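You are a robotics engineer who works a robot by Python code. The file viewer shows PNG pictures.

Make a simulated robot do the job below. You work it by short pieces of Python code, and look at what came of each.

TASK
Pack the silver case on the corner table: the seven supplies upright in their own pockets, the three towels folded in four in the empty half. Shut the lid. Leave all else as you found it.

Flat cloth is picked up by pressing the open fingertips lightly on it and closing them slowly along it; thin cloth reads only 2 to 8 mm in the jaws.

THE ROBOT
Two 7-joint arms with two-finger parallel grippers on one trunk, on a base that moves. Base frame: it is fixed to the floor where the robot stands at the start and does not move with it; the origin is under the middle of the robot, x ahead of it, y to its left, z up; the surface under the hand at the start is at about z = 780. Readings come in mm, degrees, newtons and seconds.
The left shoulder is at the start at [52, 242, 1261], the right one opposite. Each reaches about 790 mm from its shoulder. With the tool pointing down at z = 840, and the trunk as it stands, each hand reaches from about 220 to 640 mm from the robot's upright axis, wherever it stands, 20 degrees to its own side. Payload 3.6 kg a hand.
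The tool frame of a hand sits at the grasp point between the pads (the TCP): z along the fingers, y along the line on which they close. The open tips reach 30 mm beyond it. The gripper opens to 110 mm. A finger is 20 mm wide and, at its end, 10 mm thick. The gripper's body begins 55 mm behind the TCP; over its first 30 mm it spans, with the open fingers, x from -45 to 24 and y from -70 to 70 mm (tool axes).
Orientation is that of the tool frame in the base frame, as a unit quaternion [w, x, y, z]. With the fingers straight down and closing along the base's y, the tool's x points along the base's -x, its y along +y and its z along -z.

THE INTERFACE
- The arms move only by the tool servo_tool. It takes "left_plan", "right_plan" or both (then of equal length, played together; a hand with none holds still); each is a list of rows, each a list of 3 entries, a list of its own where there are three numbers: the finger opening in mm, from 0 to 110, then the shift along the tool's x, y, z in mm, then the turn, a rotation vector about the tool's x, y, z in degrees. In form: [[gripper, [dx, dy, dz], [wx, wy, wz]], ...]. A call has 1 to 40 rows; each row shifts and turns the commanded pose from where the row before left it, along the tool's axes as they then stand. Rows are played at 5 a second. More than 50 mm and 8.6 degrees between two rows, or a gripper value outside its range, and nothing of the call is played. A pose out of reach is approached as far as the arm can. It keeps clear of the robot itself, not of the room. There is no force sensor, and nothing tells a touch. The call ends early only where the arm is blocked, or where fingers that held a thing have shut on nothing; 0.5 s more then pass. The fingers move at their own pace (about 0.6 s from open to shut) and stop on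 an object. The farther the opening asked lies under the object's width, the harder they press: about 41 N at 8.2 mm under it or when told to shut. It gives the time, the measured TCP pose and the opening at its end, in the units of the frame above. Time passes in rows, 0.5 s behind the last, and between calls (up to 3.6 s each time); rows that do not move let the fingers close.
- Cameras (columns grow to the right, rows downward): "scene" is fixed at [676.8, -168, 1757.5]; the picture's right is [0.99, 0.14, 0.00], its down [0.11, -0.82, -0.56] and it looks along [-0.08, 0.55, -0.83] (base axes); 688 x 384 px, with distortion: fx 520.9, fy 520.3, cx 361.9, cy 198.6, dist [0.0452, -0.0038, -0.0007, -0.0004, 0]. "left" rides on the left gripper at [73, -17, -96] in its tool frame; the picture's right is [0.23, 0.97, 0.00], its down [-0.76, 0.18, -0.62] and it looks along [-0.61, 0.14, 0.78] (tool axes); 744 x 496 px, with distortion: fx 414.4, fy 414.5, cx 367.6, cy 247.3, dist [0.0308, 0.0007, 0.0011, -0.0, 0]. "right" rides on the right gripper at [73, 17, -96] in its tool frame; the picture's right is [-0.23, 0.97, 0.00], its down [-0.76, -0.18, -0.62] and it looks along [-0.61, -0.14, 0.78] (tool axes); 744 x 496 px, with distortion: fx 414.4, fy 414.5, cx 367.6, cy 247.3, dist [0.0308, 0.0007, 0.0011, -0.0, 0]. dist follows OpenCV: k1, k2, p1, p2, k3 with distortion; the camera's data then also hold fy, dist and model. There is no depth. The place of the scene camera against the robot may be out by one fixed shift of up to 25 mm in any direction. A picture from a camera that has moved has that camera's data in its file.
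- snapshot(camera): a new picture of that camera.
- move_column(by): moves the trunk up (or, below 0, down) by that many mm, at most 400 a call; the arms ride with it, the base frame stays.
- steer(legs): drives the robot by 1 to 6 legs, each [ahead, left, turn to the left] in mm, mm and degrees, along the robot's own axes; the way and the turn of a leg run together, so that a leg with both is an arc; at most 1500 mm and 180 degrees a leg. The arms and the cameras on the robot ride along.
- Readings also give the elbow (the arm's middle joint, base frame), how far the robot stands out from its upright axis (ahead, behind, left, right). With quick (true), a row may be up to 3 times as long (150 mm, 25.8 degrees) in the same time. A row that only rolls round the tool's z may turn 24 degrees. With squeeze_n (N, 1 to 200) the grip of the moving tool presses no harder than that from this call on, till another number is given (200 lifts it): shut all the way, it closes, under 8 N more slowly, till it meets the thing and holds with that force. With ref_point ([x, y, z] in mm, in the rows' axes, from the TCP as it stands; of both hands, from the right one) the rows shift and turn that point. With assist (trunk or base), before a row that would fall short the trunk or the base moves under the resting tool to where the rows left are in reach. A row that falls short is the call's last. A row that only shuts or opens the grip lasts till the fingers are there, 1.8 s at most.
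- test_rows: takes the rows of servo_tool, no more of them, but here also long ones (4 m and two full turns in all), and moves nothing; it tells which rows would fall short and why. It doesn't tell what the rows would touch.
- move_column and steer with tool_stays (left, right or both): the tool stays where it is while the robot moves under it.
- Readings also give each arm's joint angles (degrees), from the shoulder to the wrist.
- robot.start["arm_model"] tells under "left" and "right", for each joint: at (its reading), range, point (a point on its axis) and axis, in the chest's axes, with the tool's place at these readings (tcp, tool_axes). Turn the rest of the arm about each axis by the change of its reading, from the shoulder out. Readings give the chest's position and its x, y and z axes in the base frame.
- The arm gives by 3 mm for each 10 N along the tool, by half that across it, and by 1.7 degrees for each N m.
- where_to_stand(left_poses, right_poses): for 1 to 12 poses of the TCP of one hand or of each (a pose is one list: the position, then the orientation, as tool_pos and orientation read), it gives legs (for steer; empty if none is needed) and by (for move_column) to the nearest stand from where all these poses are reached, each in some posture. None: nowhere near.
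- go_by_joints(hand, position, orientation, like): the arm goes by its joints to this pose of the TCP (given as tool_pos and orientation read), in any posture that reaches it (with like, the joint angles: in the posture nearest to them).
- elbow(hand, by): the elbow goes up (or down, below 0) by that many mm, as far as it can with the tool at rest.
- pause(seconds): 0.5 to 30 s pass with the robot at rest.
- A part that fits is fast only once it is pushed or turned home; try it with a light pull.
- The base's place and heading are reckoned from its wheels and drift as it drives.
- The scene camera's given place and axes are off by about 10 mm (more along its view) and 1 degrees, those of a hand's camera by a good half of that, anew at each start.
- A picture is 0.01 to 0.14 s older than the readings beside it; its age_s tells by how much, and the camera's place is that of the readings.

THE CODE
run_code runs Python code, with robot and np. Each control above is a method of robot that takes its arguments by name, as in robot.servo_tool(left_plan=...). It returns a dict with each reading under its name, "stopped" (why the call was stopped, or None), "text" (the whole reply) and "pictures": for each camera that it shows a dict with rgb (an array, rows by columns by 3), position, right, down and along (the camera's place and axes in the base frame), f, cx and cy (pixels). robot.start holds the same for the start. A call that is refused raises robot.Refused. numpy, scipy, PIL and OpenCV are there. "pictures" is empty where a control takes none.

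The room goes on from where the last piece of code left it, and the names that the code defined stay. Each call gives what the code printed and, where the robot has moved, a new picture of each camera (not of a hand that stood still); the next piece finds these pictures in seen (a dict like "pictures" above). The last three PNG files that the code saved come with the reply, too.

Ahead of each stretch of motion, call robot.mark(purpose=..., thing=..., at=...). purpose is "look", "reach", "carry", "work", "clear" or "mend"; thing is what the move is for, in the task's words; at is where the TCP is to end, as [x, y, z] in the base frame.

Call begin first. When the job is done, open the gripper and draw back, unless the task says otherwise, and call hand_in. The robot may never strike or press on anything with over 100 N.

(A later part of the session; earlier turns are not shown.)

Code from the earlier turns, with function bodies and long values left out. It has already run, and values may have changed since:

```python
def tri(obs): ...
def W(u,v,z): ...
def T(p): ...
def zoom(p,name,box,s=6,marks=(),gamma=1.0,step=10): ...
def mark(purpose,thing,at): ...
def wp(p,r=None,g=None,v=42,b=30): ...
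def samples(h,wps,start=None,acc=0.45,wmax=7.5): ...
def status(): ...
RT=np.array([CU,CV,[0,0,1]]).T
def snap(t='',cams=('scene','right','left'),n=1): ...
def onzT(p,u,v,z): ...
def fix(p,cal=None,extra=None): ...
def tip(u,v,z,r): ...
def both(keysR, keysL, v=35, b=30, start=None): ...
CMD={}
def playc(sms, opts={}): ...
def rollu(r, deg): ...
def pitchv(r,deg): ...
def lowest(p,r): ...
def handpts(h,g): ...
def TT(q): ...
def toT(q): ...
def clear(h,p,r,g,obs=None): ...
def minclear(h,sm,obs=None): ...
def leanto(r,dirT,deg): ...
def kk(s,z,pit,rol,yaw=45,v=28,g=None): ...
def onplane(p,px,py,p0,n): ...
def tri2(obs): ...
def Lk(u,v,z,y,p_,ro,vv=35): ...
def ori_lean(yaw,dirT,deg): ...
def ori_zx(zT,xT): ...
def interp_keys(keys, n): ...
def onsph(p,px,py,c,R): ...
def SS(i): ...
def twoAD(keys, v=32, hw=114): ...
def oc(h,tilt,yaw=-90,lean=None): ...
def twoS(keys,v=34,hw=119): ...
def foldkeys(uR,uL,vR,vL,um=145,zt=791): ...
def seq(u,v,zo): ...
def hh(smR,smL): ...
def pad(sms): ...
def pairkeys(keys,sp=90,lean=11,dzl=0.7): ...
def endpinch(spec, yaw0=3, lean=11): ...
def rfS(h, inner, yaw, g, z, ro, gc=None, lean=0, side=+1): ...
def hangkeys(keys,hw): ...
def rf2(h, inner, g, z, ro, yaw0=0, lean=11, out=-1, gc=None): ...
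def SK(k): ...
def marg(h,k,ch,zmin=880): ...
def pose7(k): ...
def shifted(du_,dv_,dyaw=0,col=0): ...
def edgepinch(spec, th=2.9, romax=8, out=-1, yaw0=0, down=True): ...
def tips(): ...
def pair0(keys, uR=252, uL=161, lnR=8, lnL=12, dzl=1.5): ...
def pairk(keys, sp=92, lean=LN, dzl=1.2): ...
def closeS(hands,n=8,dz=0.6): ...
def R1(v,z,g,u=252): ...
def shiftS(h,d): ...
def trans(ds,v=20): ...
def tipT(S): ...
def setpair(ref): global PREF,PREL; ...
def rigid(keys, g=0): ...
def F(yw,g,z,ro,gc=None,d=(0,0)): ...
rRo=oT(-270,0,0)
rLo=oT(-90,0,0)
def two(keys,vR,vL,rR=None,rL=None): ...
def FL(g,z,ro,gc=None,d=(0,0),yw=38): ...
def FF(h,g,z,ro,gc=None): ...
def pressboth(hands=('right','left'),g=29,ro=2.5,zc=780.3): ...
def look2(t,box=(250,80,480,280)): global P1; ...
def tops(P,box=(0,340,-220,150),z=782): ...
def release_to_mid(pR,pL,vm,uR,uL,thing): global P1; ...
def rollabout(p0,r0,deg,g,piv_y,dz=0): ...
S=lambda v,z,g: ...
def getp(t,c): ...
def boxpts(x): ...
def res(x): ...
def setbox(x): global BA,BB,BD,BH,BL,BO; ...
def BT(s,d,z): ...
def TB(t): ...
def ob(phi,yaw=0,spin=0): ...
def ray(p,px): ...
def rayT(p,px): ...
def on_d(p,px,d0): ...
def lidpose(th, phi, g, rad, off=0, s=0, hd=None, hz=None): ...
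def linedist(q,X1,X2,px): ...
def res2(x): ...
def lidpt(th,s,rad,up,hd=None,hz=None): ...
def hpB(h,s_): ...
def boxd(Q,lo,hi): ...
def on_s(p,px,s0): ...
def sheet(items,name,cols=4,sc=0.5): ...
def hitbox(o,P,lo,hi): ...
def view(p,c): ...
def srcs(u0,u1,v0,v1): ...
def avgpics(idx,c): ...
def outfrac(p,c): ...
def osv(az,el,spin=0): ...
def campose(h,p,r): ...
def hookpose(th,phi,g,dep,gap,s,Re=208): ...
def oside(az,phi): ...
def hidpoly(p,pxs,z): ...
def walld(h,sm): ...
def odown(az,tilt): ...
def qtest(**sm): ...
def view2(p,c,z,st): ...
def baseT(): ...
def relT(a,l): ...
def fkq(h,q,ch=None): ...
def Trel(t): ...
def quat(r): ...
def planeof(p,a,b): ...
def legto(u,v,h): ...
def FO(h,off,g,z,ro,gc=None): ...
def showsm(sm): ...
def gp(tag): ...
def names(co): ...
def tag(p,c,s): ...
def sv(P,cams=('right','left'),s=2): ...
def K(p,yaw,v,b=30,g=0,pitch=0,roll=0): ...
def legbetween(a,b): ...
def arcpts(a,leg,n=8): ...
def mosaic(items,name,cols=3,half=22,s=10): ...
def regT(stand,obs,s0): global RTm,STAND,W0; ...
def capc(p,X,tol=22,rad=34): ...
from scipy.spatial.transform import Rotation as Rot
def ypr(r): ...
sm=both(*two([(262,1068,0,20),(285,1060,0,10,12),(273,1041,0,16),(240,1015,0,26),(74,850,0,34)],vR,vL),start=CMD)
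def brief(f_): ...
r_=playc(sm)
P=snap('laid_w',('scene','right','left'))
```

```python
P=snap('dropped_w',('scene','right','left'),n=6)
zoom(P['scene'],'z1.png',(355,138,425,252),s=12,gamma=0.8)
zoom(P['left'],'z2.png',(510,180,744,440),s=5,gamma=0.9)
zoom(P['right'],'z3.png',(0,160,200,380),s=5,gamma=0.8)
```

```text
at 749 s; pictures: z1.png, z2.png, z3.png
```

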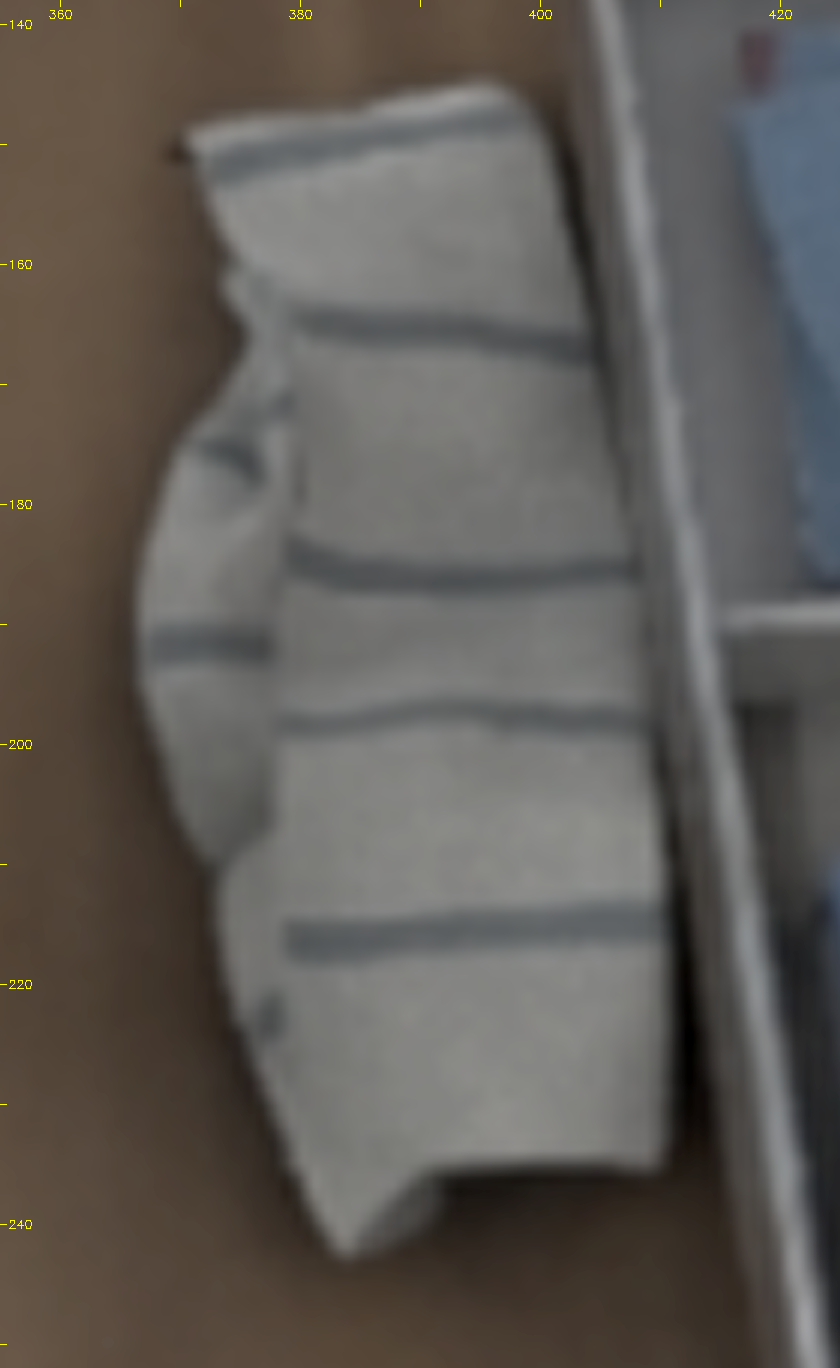

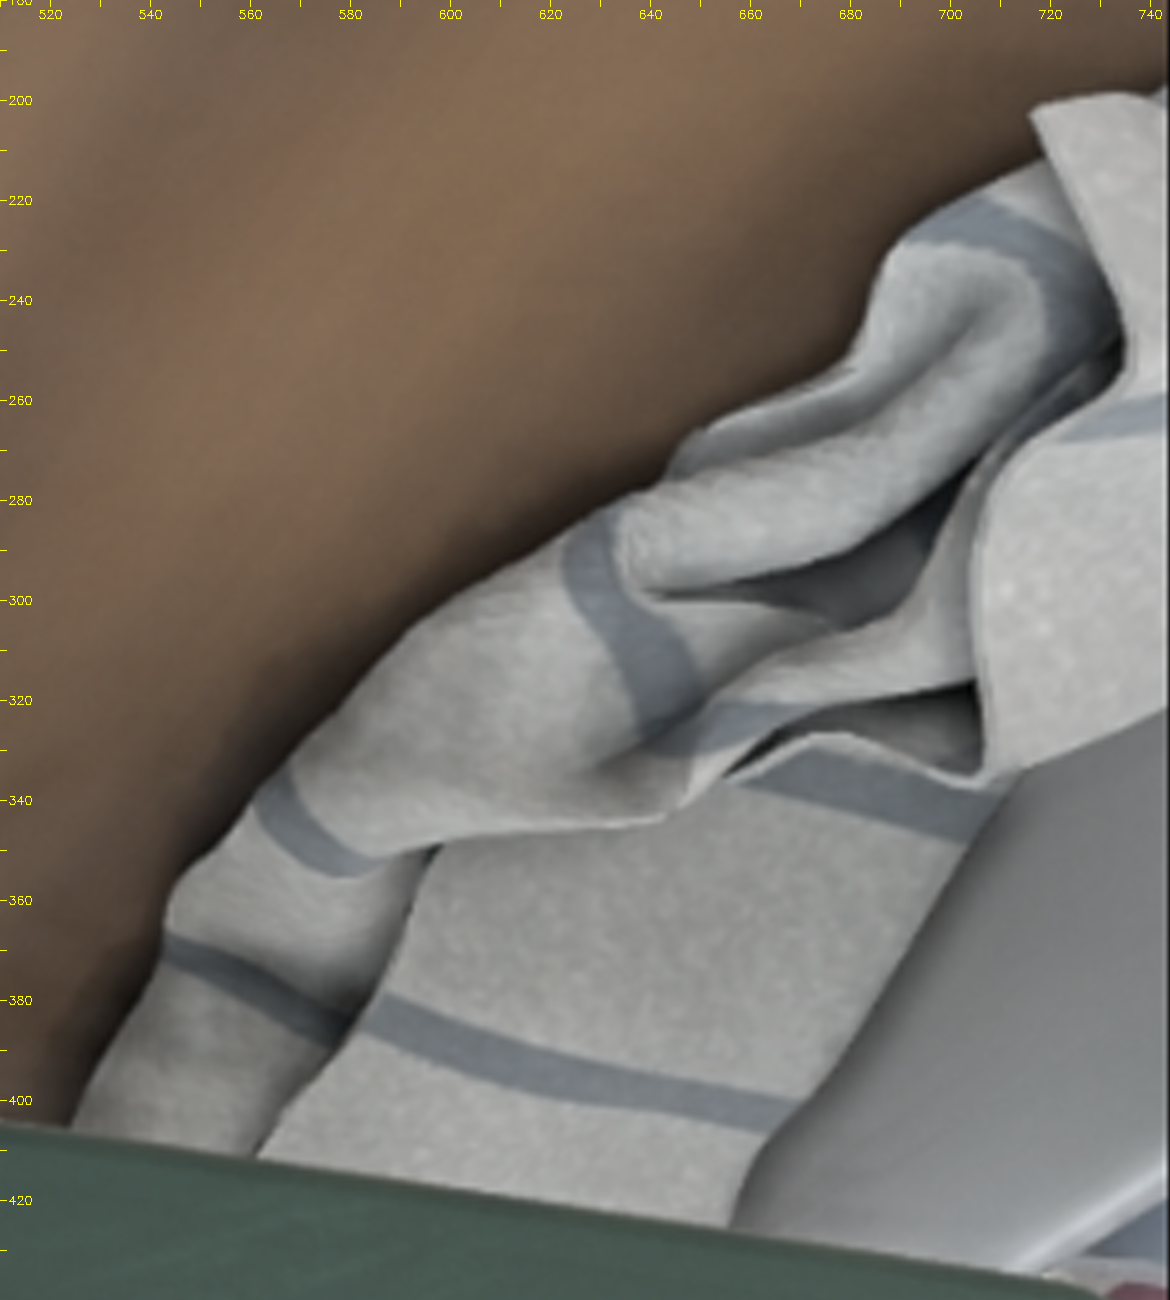

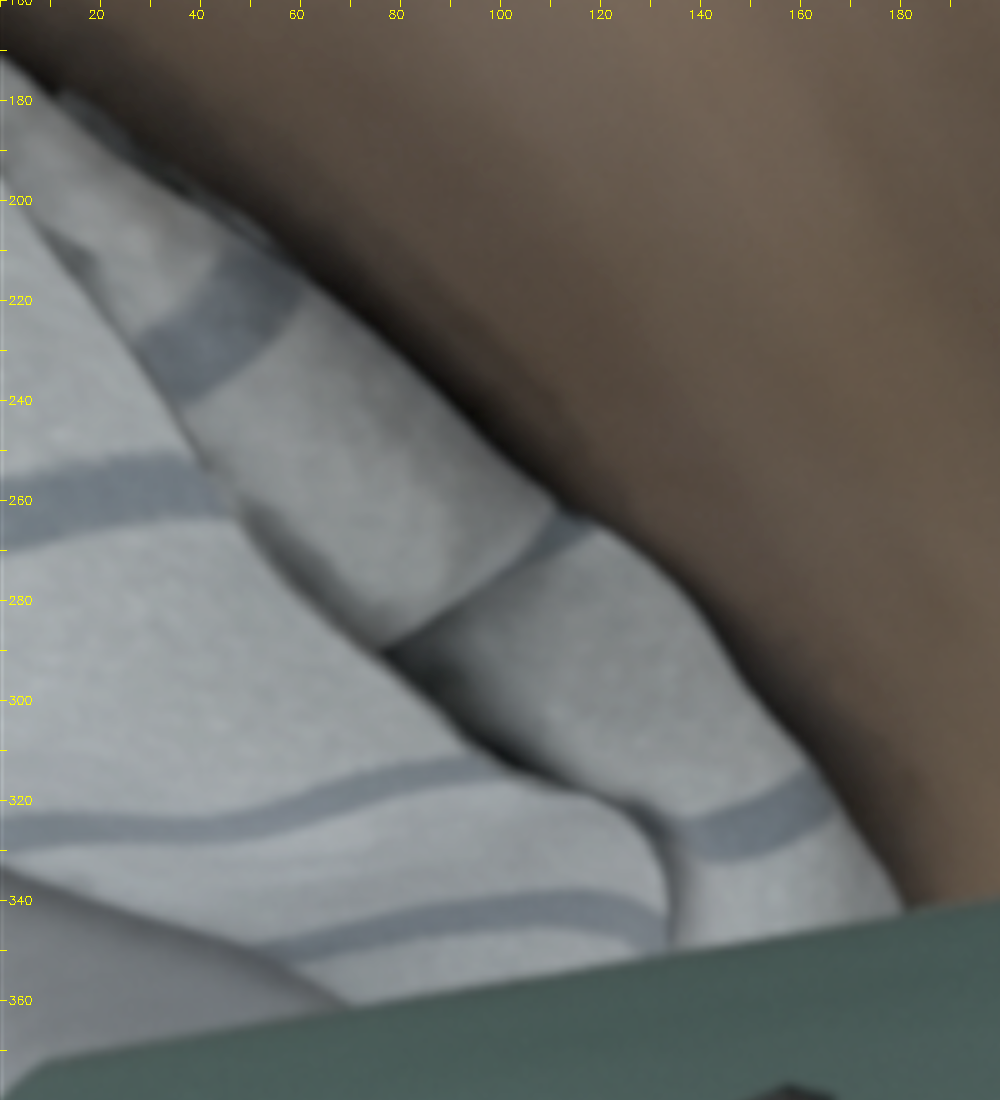

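```python
S_,L_,R_=fix(P['scene']),fix(P['left']),fix(P['right'])
for nm_,obs in dict(s1=[(S_,372.5,152),(L_,722,266)],s2=[(S_,379,164.5),(L_,668,331)],s3=[(S_,379,184),(L_,585,382),(R_,132,346)],s3b=[(S_,379,184),(R_,132,346)],s3c=[(S_,379,184),(L_,668,331)],s4=[(S_,378,198.5),(R_,100,314)],s4b=[(S_,378,198.5),(L_,585,382)],s5=[(S_,378.7,216.5),(R_,45,257)],B=[(S_,370.5,149),(L_,716,201)]).items():
    q_=tri(obs); print(nm_,np.round(T(q_[0]),1),np.round(q_[1],1))
print(np.round(onzT(P['left'],716,201,783),1),np.round(onzT(P['left'],716,201,790),1))
```

```text
s1 [249.2  71.6 818.5] [0.3 0.3]
s2 [257.3  29.5 821.5] [4.1 4.1]
s3 [246.6 -23.4 816.6] [11.1  7.5  5.4]
s3b [258.2  -6.8 799.7] [1.7 1.7]
s3c [266.9   6.3 798.2] [12. 12.]
s4 [251.7 -47.  806.2] [0.1 0.1]
s4b [253.6 -44.1 803.9] [2. 2.]
s5 [249.  -94.1 809.2] [0.2 0.2]
B [245.5  94.2 798.2] [1.8 1.8]
[259.7  87.7 783. ] [252.2  90.4 790. ]
at 749 s; pictures: none, as the robot has not moved
```

```python
kR=[((212,-142,846),rRo,29,34,30)]; kL=[((212,104,846),rLo,29,34,30)]
sm=both(kR,kL,start=CMD)
print([round(s_[2]) for s_ in sm['right']],qtest(**sm),minclear('right',sm['right']))
mark('mend','third towel',(212,-19,876))
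playc(sm); tips()
P=snap('drop_close',('scene','right','left'),n=3); sv(P)
```

```text
[1, 5, 11, 18, 24, 28, 29] (True, 'every row is in reach') {'front': (93, 6), 'left': (263, 6), 'back': (258, 6), 'div': (128, 6), 'sup': (98, 6), 'tall': (146, 6), 'lid': (263, 6), 'table': (64, 6)}
right 7 rows; err [ 0.1 -0.5 -0.2] 0.35 open 30.0
left 7 rows; err [ 0.3 -0.6 -0.4] 0.28 open 30.0
{'right': ([212.0, -142.6, 845.8], 30.0), 'left': ([212.1, 103.4, 845.6], 30.0)}
at 751 s; pictures: scene, right, left, v_right.png, v_left.png
```

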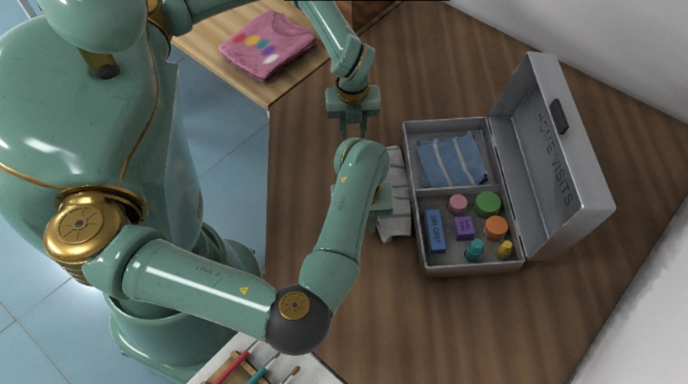

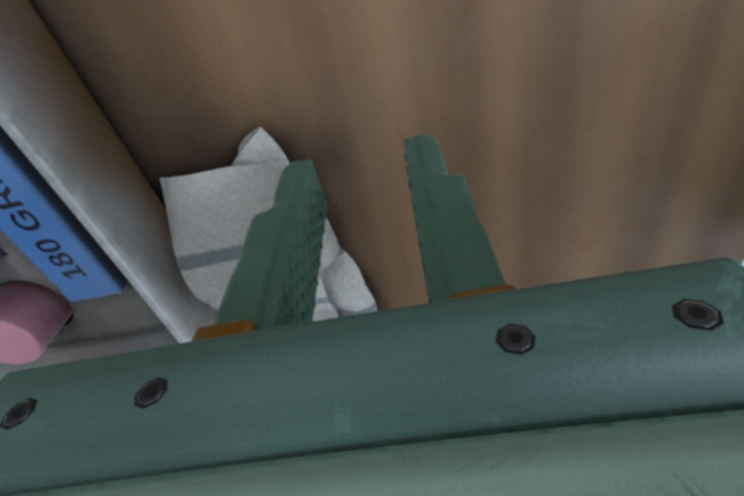

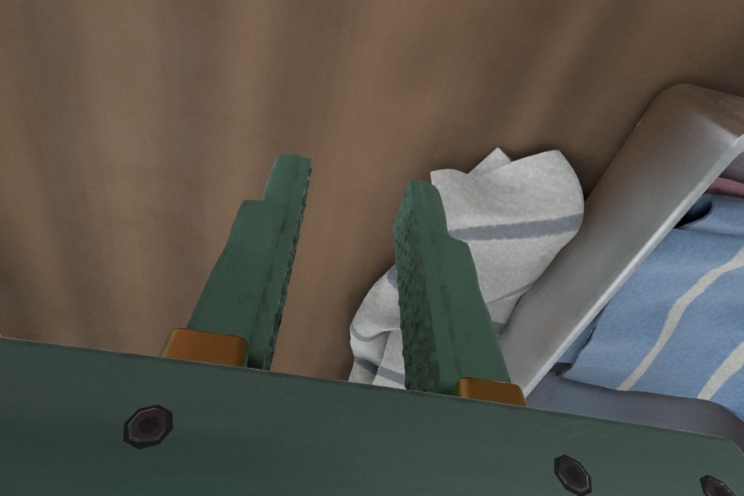

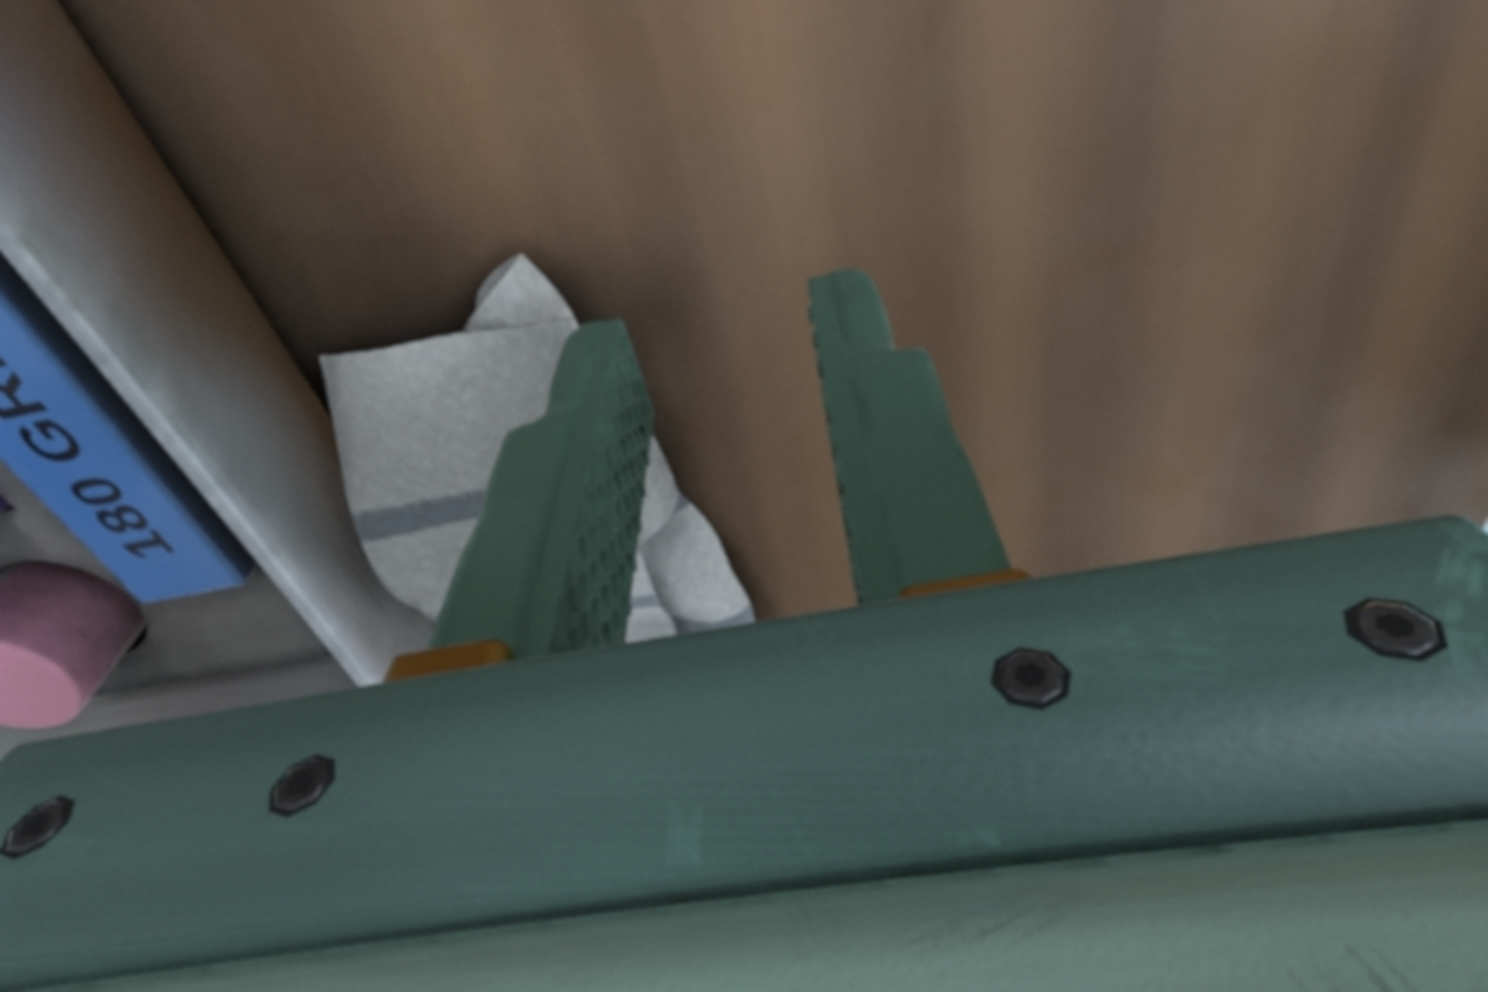

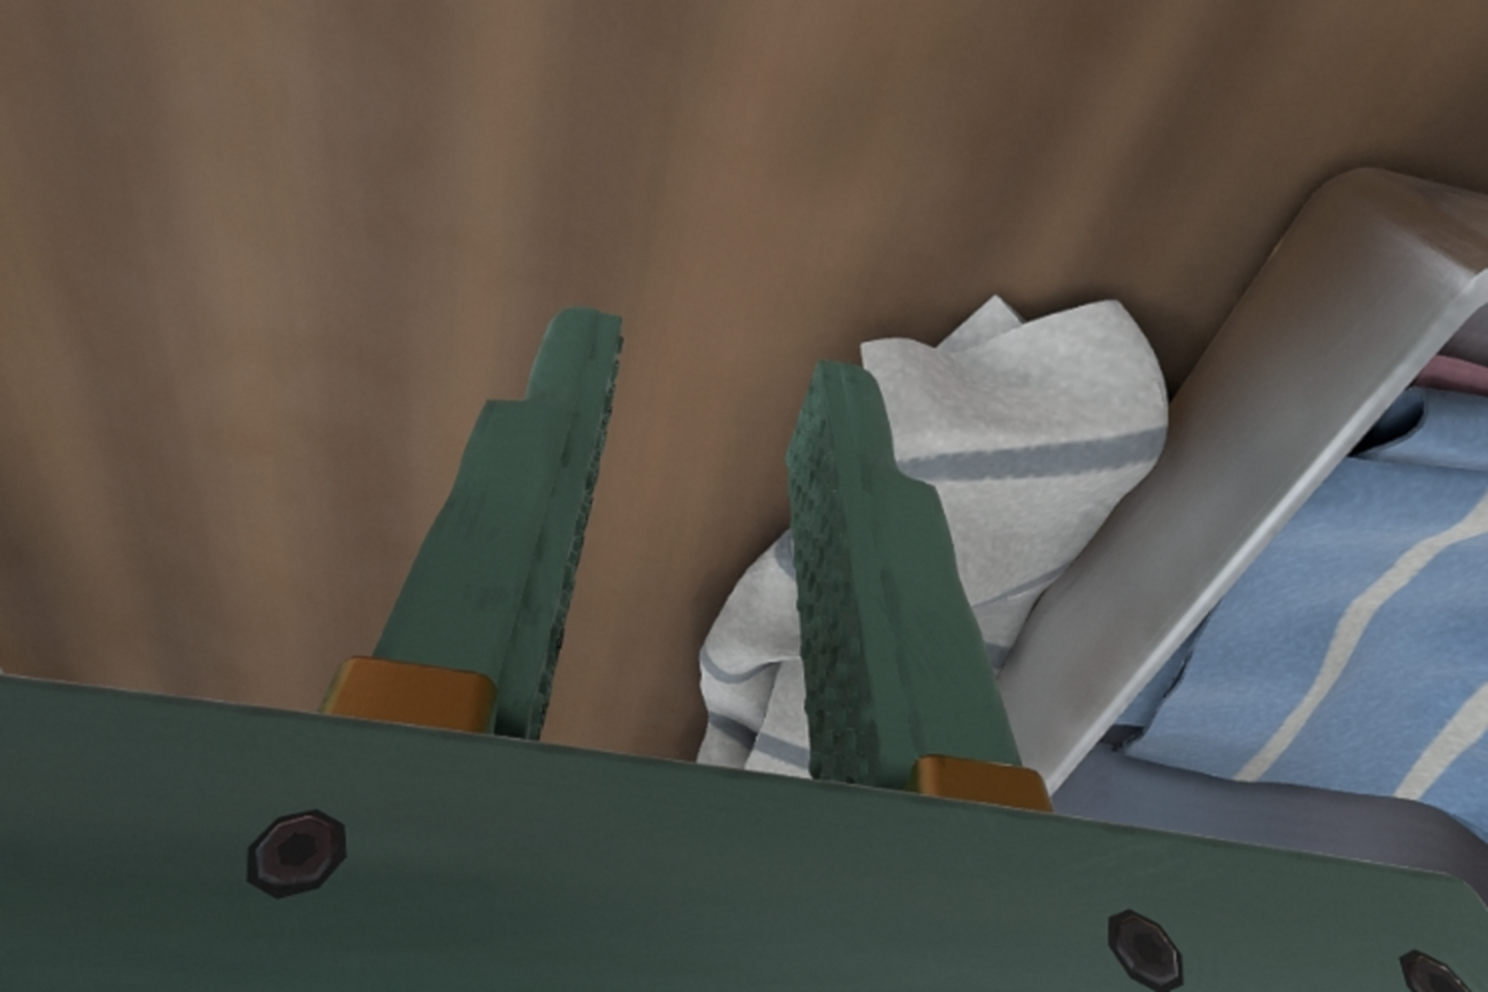

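```python
Pd=gp('dropped_w')[1]
S_,L0,R0,L_,R_=fix(Pd['scene']),fix(Pd['left']),fix(Pd['right']),fix(P['left']),fix(P['right'])
for nm_,obs in dict(B=[(L0,716,201),(L_,430.5,171.5)],s1far=[(S_,398.5,147.5),(L_,582,222)],Rfar=[(S_,410,235),(R_,160,177)],Rtip=[(S_,384,242.5),(R_,260,127)],s5far=[(S_,410,215),(R_,179,263)],
   s5=[(S_,378.7,216.5),(R0,45,257)]).items():
    q_=tri(obs); print(nm_,np.round(T(q_[0]),1),np.round(q_[1],1))
for z_ in (800,808): print(z_,[np.round(onzT(P['right'],x_,y_,z_),1) for x_,y_ in ((160,177),(235,164),(288,159))])
for z_ in (783,795): print(z_,[np.round(onzT(P['left'],x_,y_,z_),1) for x_,y_ in ((498,147),(558,150),(468,173),(450,169))])
zoom(P['left'],'z1.png',(400,130,600,290),s=6,gamma=1.2)
zoom(P['right'],'z2.png',(140,110,400,330),s=5,gamma=0.9)
```

```text
B [246.6  92.6 795.1] [0.2 0.2]
s1far [313.5  90.1 808.4] [2.9 2.9]
Rfar [ 311.7 -136.7  797.7] [0.1 0.1]
Rtip [ 255.9 -150.4  798.3] [0.9 0.9]
s5far [314.4 -99.8 817.6] [0. 0.]
s5 [249.  -94.1 809.2] [0.2 0.2]
800 [array([ 310.2, -137.6,  800. ]), array([ 273.7, -136.2,  800. ]), array([ 249.2, -133.2,  800. ])]
808 [array([ 305. , -140.9,  808. ]), array([ 270.1, -139.6,  808. ]), array([ 246.7, -136.8,  808. ])]
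783 [array([276.2, 106.2, 783. ]), array([303.6, 111. , 783. ]), array([267.7,  90.5, 783. ]), array([258.6,  90.5, 783. ])]
795 [array([271.1, 110.6, 795. ]), array([296.7, 115.1, 795. ]), array([263.3,  95.9, 795. ]), array([254.7,  96. , 795. ])]
at 751 s; pictures: z1.png, z2.png
```

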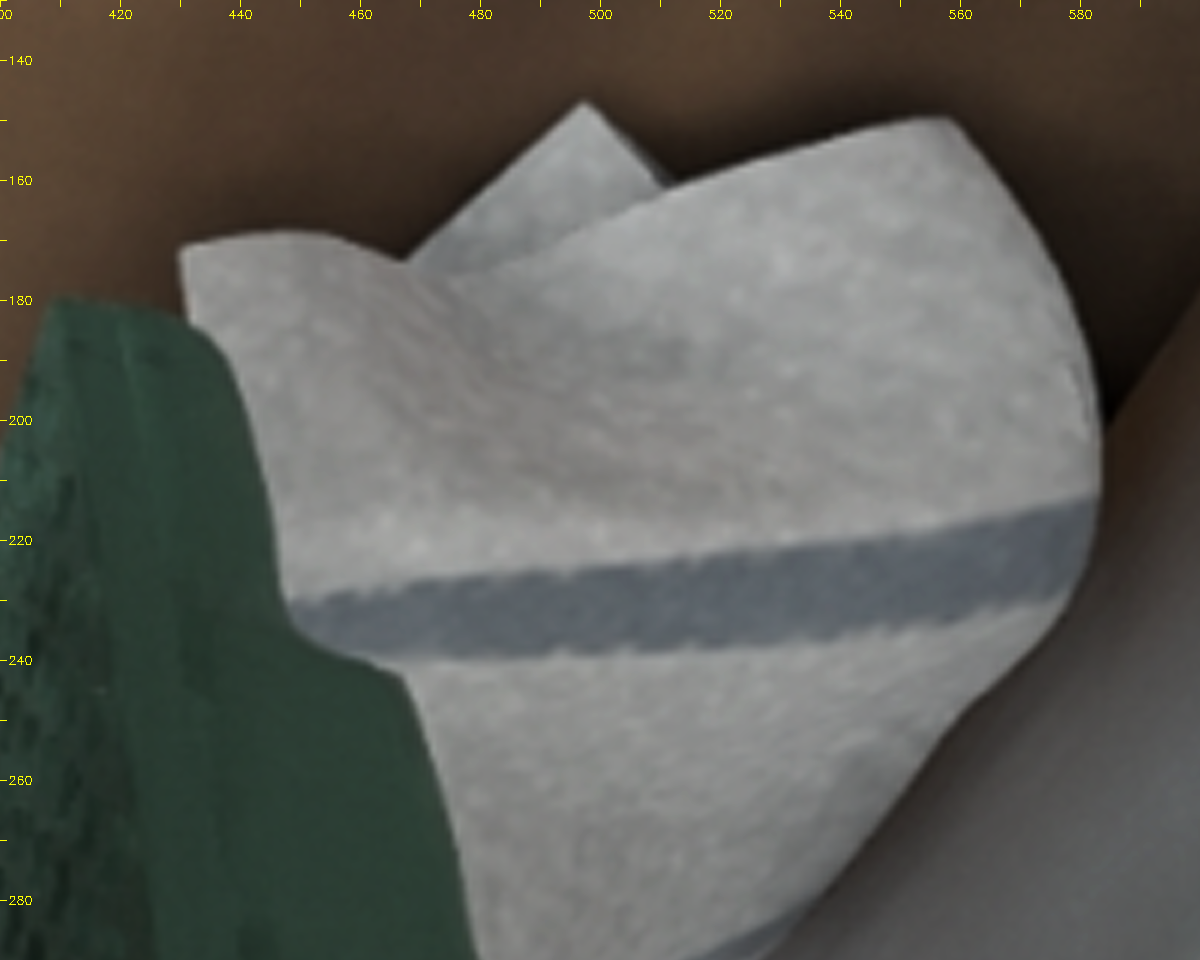

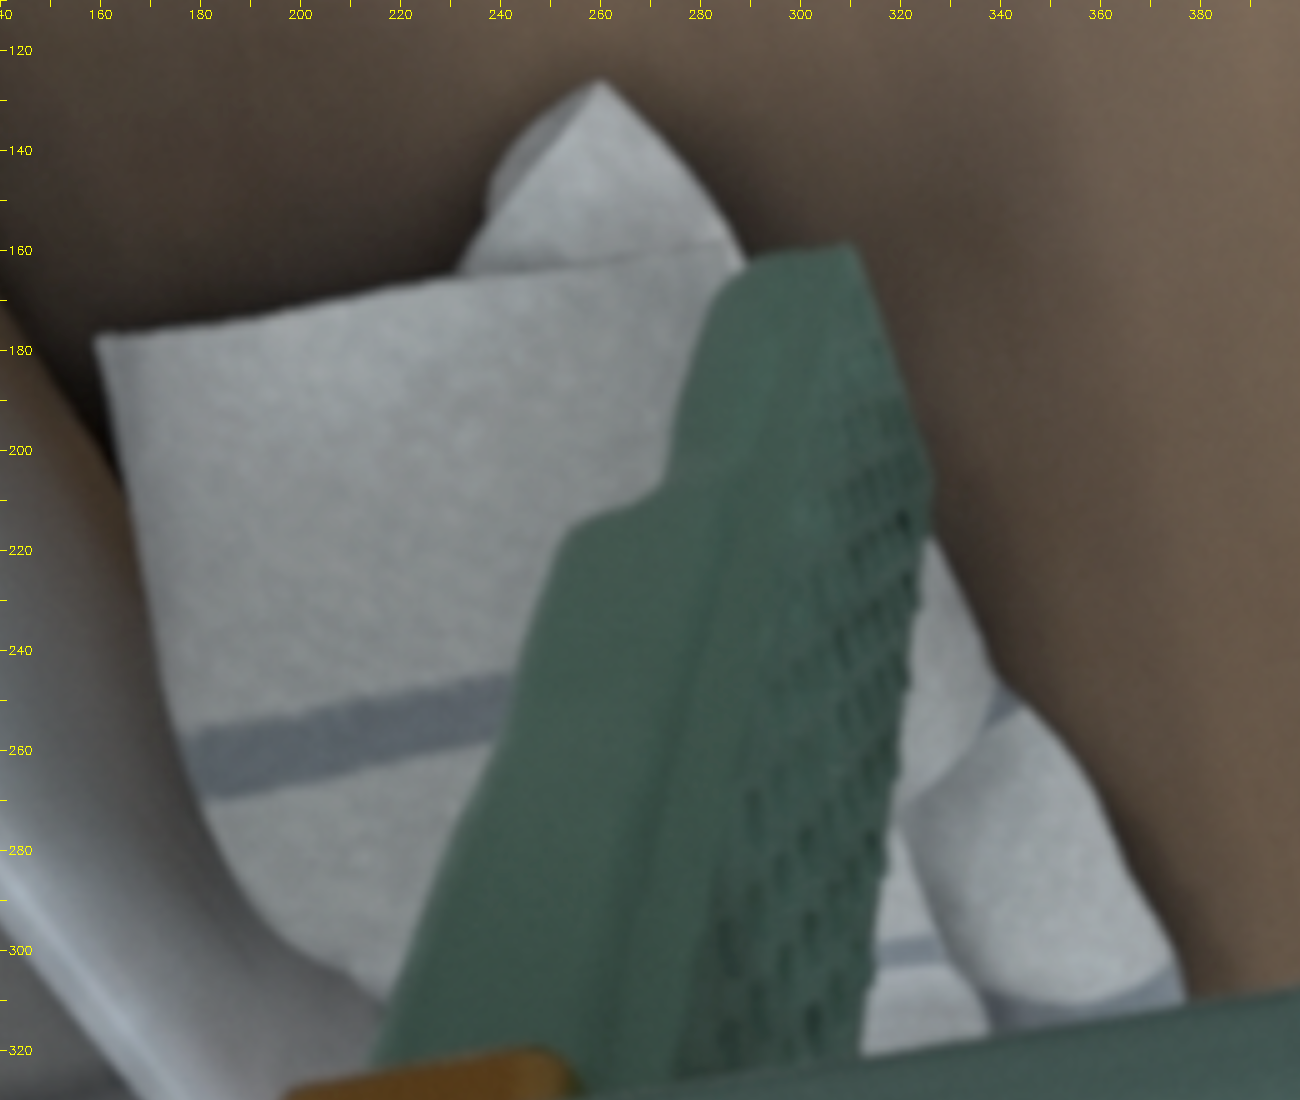

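```python
def onuT(p,x,y,u):
    o,d=rayT(p,(x,y)); return o+d*(u-o[0])/d[0]
for (x_,y_),u_ in (((716,201),246.6),((722,216),247.3),((729,233),248.2),((735,249),249),((732,258),249),((722,266),249.2),((710,277),249.5),((705,295),250),((706,315),251),((706,335),252),((680,327),253),((660,335),254)):
    print((x_,y_),np.round(onuT(Pd['left'],x_,y_,u_),1))
def oTaxes(x,z):
    x=np.array(x,float);z=np.array(z,float);z/=np.linalg.norm(z);x-=z*(x@z);x/=np.linalg.norm(x)
    return Rot.from_matrix(RT@np.c_[x,np.cross(z,x),z])
def oslope(sl,phi):
    d=np.array([0,np.cos(np.radians(sl)),-np.sin(np.radians(sl))]); c,s=np.cos(np.radians(phi)),np.sin(np.radians(phi))
    return oTaxes(-s*np.array([1,0,0])+c*d, c*np.array([1,0,0])+s*d)
for sl,phi in ((55,35),(55,40),(55,45),(60,40)):
    r_=oslope(sl,phi); p_=tip(259,84,804,r_)
    print(sl,phi,{k:round(v) for k,v in clear('left',p_,r_,18).items()})
r_=oslope(55,42)
sm=samples('left',[wp(tip(222,84,812,r_),r_,20,v=20)],start=CMD['left'])
print(len(sm),qtest(left=sm),minclear('left',sm))
```

```text
(716, 201) [246.6  92.4 795.2]
(722, 216) [247.3  88.8 802.5]
(729, 233) [248.2  84.8 810.5]
(735, 249) [249.   81.1 817.5]
(732, 258) [249.   77.4 819.6]
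(722, 266) [249.2  71.9 818.8]
(710, 277) [249.5  64.5 818.3]
(705, 295) [250.   56.7 822.7]
(706, 315) [251.   50.2 829.4]
(706, 335) [252.   43.3 835.6]
(680, 327) [253.   34.8 823.5]
(660, 335) [254.   22.4 818.4]
55 35 {'front': 63, 'left': 78, 'back': 256, 'div': 115, 'sup': 121, 'tall': 237, 'lid': 262, 'table': -13}
55 40 {'front': 63, 'left': 78, 'back': 256, 'div': 107, 'sup': 113, 'tall': 230, 'lid': 262, 'table': -2}
55 45 {'front': 62, 'left': 77, 'back': 255, 'div': 100, 'sup': 105, 'tall': 223, 'lid': 261, 'table': 6}
60 40 {'front': 63, 'left': 77, 'back': 256, 'div': 110, 'sup': 115, 'tall': 232, 'lid': 262, 'table': 0}
15 (True, 'every row is in reach') {'front': (87, 6), 'left': (97, 2), 'back': (259, 0), 'div': (142, 14), 'sup': (147, 14), 'tall': (257, 14), 'lid': (264, 0), 'table': (10, 14)}
at 751 s; pictures: scene
```

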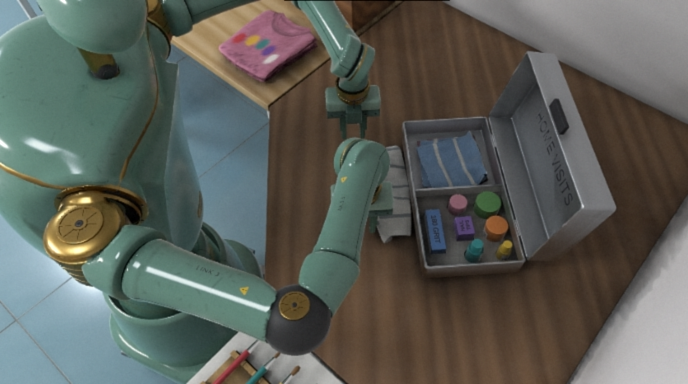

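```python
for th in (45,50,55,60):
    r_=leanto(rLo,(1,0,0),th); zdir=RT.T@r_.apply([0,0,1]); ydir=RT.T@r_.apply([0,1,0])
    print(th,np.round(zdir,2),np.round(ydir,2),{k:round(v) for k,v in clear('left',tip(254,67,815,r_),r_,20).items()})
```

```text
45 [-0.7 -0.  -0.7] [ 0.7 -0.  -0.7] {'front': 13, 'left': 50, 'back': 123, 'div': 63, 'sup': 72, 'tall': 187, 'lid': 96, 'table': 19}
50 [-0.8 -0.  -0.6] [ 0.6  0.  -0.8] {'front': 9, 'left': 50, 'back': 113, 'div': 63, 'sup': 72, 'tall': 187, 'lid': 80, 'table': 18}
55 [-0.8 -0.  -0.6] [ 0.6  0.  -0.8] {'front': 4, 'left': 46, 'back': 94, 'div': 63, 'sup': 72, 'tall': 187, 'lid': 65, 'table': 17}
60 [-0.9  0.  -0.5] [ 0.5 -0.  -0.9] {'front': 1, 'left': 37, 'back': 74, 'div': 63, 'sup': 72, 'tall': 187, 'lid': 51, 'table': 15}
at 751 s; pictures: none, as the robot has not moved
```

```python
for th in (45,50,55,60):
    r_=leanto(rLo,(1,0,0),-th); zdir=RT.T@r_.apply([0,0,1]); ydir=RT.T@r_.apply([0,1,0])
    print(th,np.round(zdir,2),np.round(ydir,2),{k:round(v) for k,v in clear('left',tip(265,67,815,r_),r_,20).items()})
TH_=55; rI=leanto(rLo,(1,0,0),-TH_); aI=RT.T@rI.apply([0,0,1]); yI=RT.T@rI.apply([0,1,0])
hemp=np.array([249.3,67,818.5])
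pre=hemp+yI*5-aI*30
print(np.round(pre,1))
sm=samples('left',[wp(tip(*pre,rI),rI,20,v=20)],start=CMD['left'])
print(len(sm),qtest(left=sm),minclear('left',sm), hh([CMD['right']],sm))
```

```text
45 [ 0.7  0.  -0.7] [ 0.7 -0.   0.7] {'front': 49, 'left': 81, 'back': 242, 'div': 110, 'sup': 120, 'tall': 251, 'lid': 248, 'table': 19}
50 [ 0.8  0.  -0.6] [0.6 0.  0.8] {'front': 50, 'left': 81, 'back': 243, 'div': 110, 'sup': 120, 'tall': 256, 'lid': 249, 'table': 18}
55 [ 0.8  0.  -0.6] [0.6 0.  0.8] {'front': 52, 'left': 82, 'back': 245, 'div': 111, 'sup': 121, 'tall': 257, 'lid': 251, 'table': 17}
60 [ 0.9 -0.  -0.5] [ 0.5 -0.   0.9] {'front': 53, 'left': 83, 'back': 246, 'div': 112, 'sup': 122, 'tall': 257, 'lid': 252, 'table': 15}
[227.6  67.  839.8]
10 (True, 'every row is in reach') {'front': (89, 4), 'left': (97, 1), 'back': (261, 0), 'div': (136, 9), 'sup': (145, 9), 'tall': (268, 0), 'lid': (265, 0), 'table': (42, 9)} [155, 152, 147, 142, 138, 133, 128, 123, 120, 119]
at 751 s; pictures: scene
```

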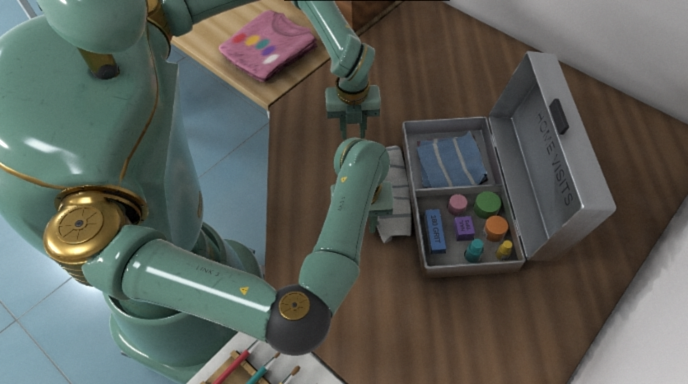

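```python
TH_=60; rI=leanto(rLo,(1,0,0),-TH_); aI=RT.T@rI.apply([0,0,1]); yI=RT.T@rI.apply([0,1,0])
pre=hemp+yI*5-aI*30
sm=samples('left',[wp(tip(*pre,rI),rI,20,v=20)],start=CMD['left'])
ok=qtest(left=sm); print(ok,minclear('left',sm))
if ok[0]:
    mark('mend','third towel',tuple(pre-aI*30)); playc(dict(left=sm)); status()
    P=snap('slip_pre',('left','right'),n=3); sv(P,('left',))
```

```text
(True, 'every row is in reach') {'front': (90, 3), 'left': (97, 1), 'back': (261, 0), 'div': (138, 10), 'sup': (147, 10), 'tall': (268, 0), 'lid': (265, 0), 'table': (38, 10)}
left 11 rows; err [-0.1 -0.3 -0.4] 0.14 open 21.1
right [ 211.9 -142.6  875.8] yaw/pitch/roll [-90.    0.2  -0.2] open 30.0 q [ 103.   32.  -94.  105. -125.  105.  132.] elb [ 107. -411. 1086.]
left [199.7  66.7 852.4] yaw/pitch/roll [ 90.    0.1 -59.9] open 21.1 q [  86.   31. -105.  131.   44. -120.   53.] elb [ 71. 349. 999.]
chest [-202.9  -38.2 1096.9] t 753.7
at 754 s; pictures: scene, left, v_left.png
```

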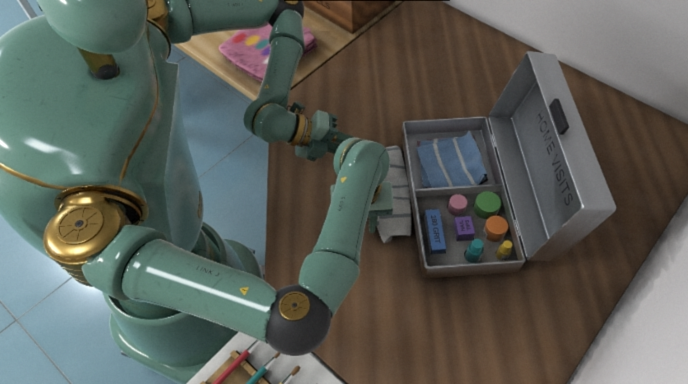

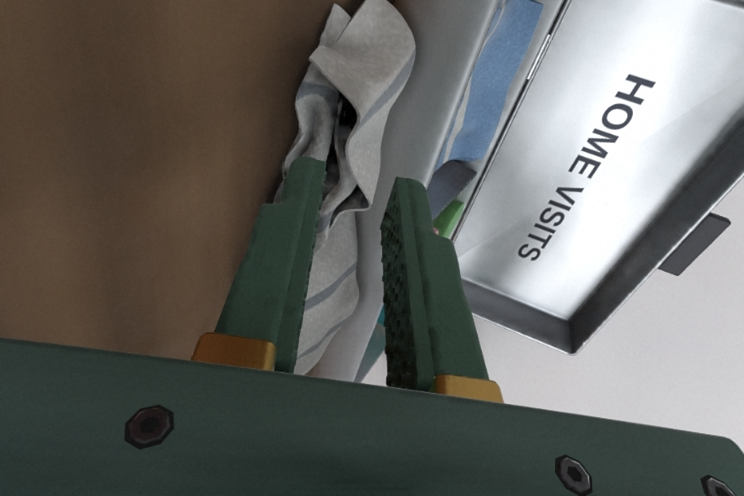

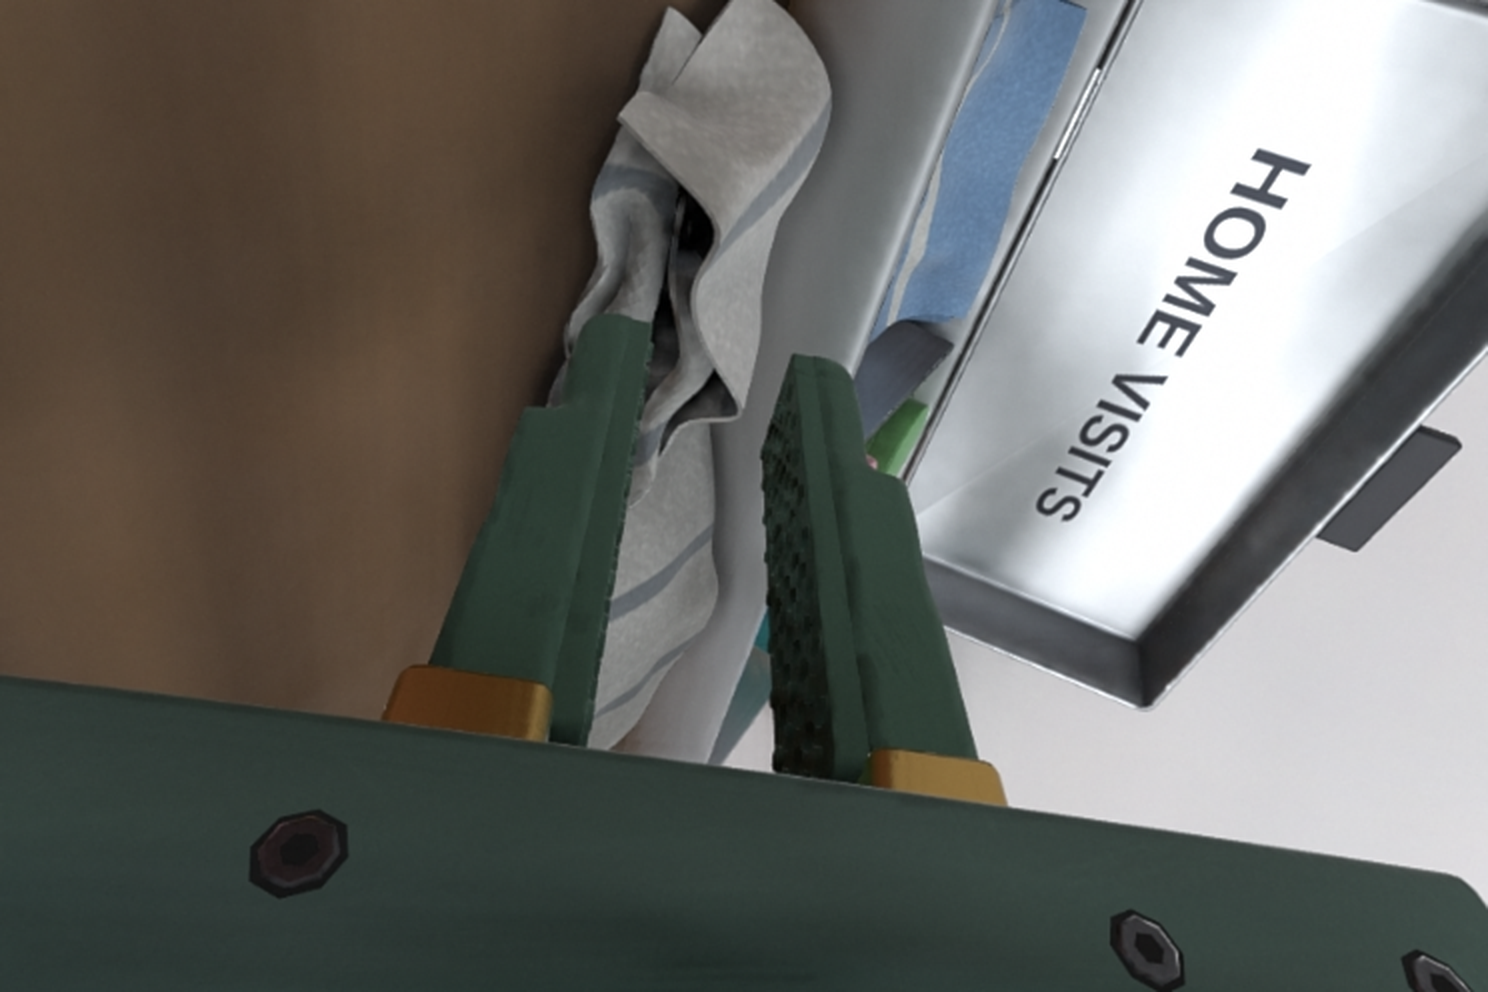

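```python
zoom(P['left'],'z1.png',(280,40,400,240),s=7,gamma=0.7)
zoom(Pd['left'],'z2.png',(640,190,744,350),s=8,gamma=0.7)
```

```text
at 754 s; pictures: z1.png, z2.png
```

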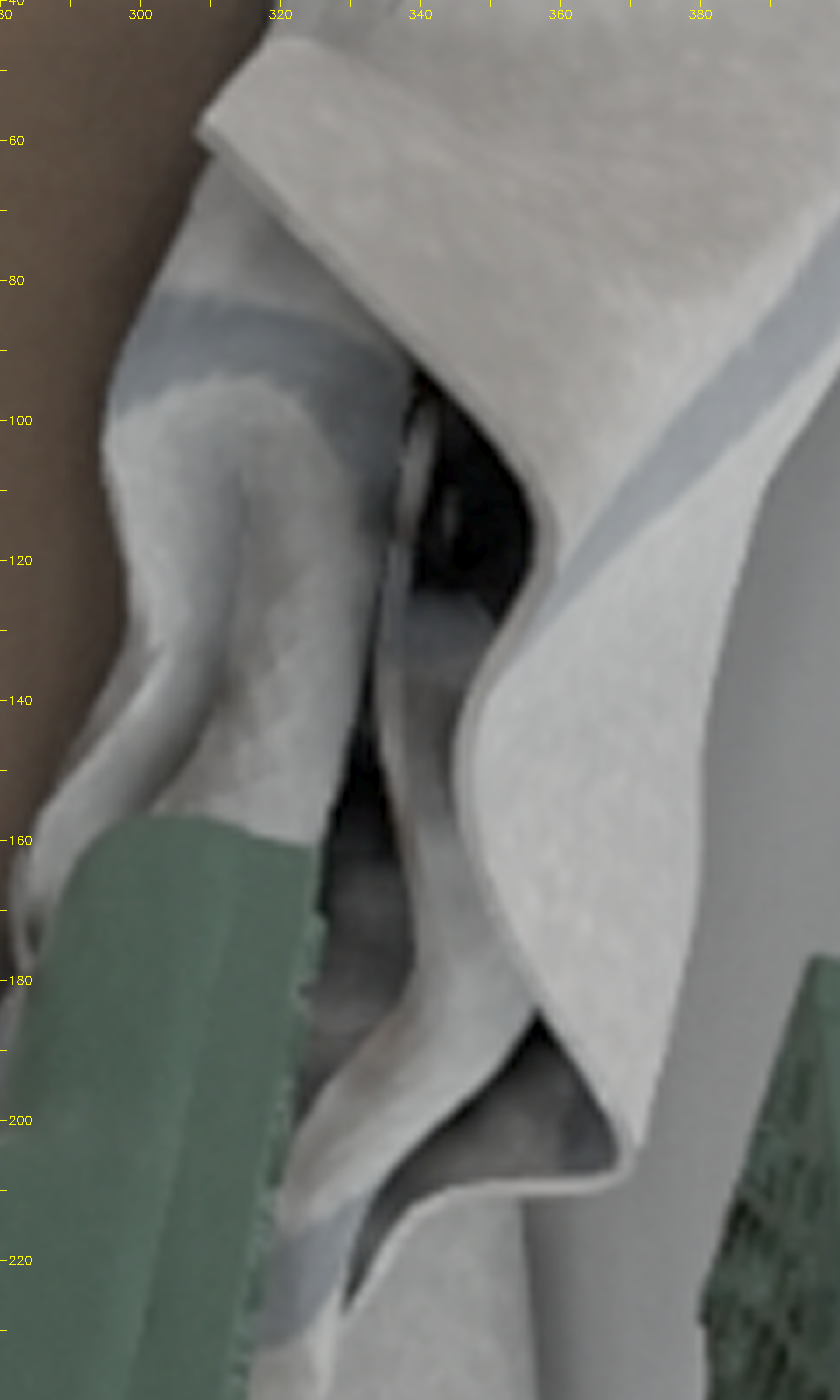

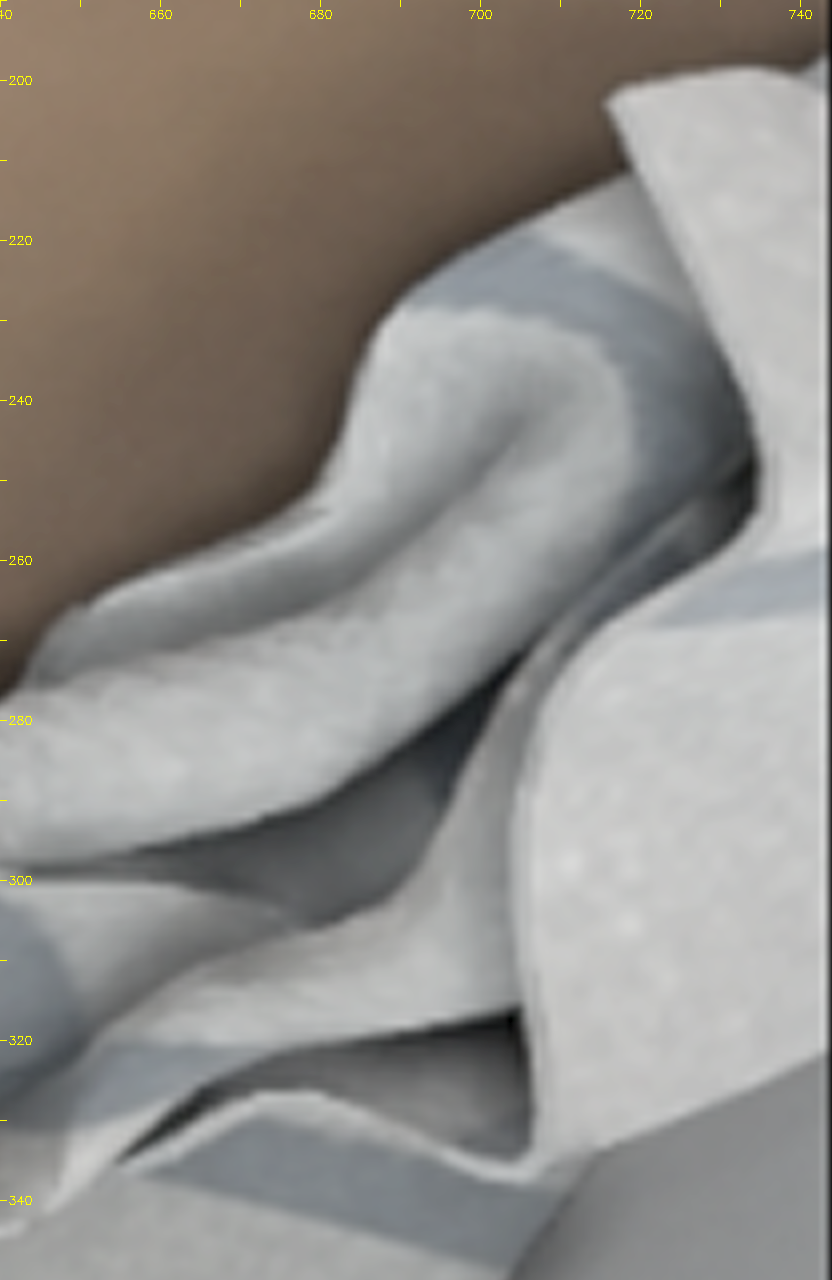

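```python
L_=fix(P['left'])
for nm_,(a_,b_) in dict(B=((308,58),(716,202)),sh=((357,118),(734,255)),s1=((351,135),(720,266)),hmin=((345,150),(709,277)),h2=((350,172),(704,298)),peak=((370,206),(705,336)),l2s=((335,130),(717,261)),l2f=((339,178),(691,301)),l2tip=((340,97),(733,246)),l3a=((318,88),(717,229)),l3b=((328,108),(719,246)),l3c=((300,83),(704,219))).items():
    q_=tri([(L_,*a_),(L0,*b_)]); print(nm_,np.round(T(q_[0]),1),np.round(q_[1],1))
```

```text
B [239.6  95.6 802.1] [1. 1.]
sh [247.7  80.5 820.5] [0.9 0.9]
s1 [248.7  72.8 818.9] [1.1 1.1]
hmin [254.1  63.2 814.9] [1.2 1.2]
h2 [261.   51.  815.8] [1.4 1.4]
peak [267.2  35.6 826.2] [2. 2.]
l2s [264.   65.4 803.4] [0.3 0.3]
l2f [266.   42.4 808.4] [1.7 1.7]
l2tip [268.7  75.6 800.1] [2.1 2.1]
l3a [260.3  79.3 794.3] [1.3 1.3]
l3b [266.2  71.2 796.8] [1.1 1.1]
l3c [256.6  80.  788. ] [1. 1.]
at 754 s; pictures: none, as the robot has not moved
```

```python
h0=np.array([250,69.5,818.])
def IP(a,y,g): return (tip(*(h0+aI*a+yI*y),rI),rI,g)
sm=[IP(-18,6,20),IP(-5,6,20),IP(6,6,20),IP(13,6,20),IP(16,6,20)]
print(qtest(left=sm),minclear('left',sm))
playc(dict(left=sm))
P=snap('slip_in',('left',),n=3); zoom(P['left'],'z1.png',(270,70,440,300),s=6,gamma=0.7)
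```

```text
(True, 'every row is in reach') {'front': (51, 4), 'left': (80, 4), 'back': (244, 4), 'div': (113, 4), 'sup': (123, 4), 'tall': (258, 4), 'lid': (250, 4), 'table': (16, 4)}
left 5 rows; err [ 0.3 -0.7 -0.7] 0.18 open 21.1
at 755 s; pictures: scene, left, z1.png
```

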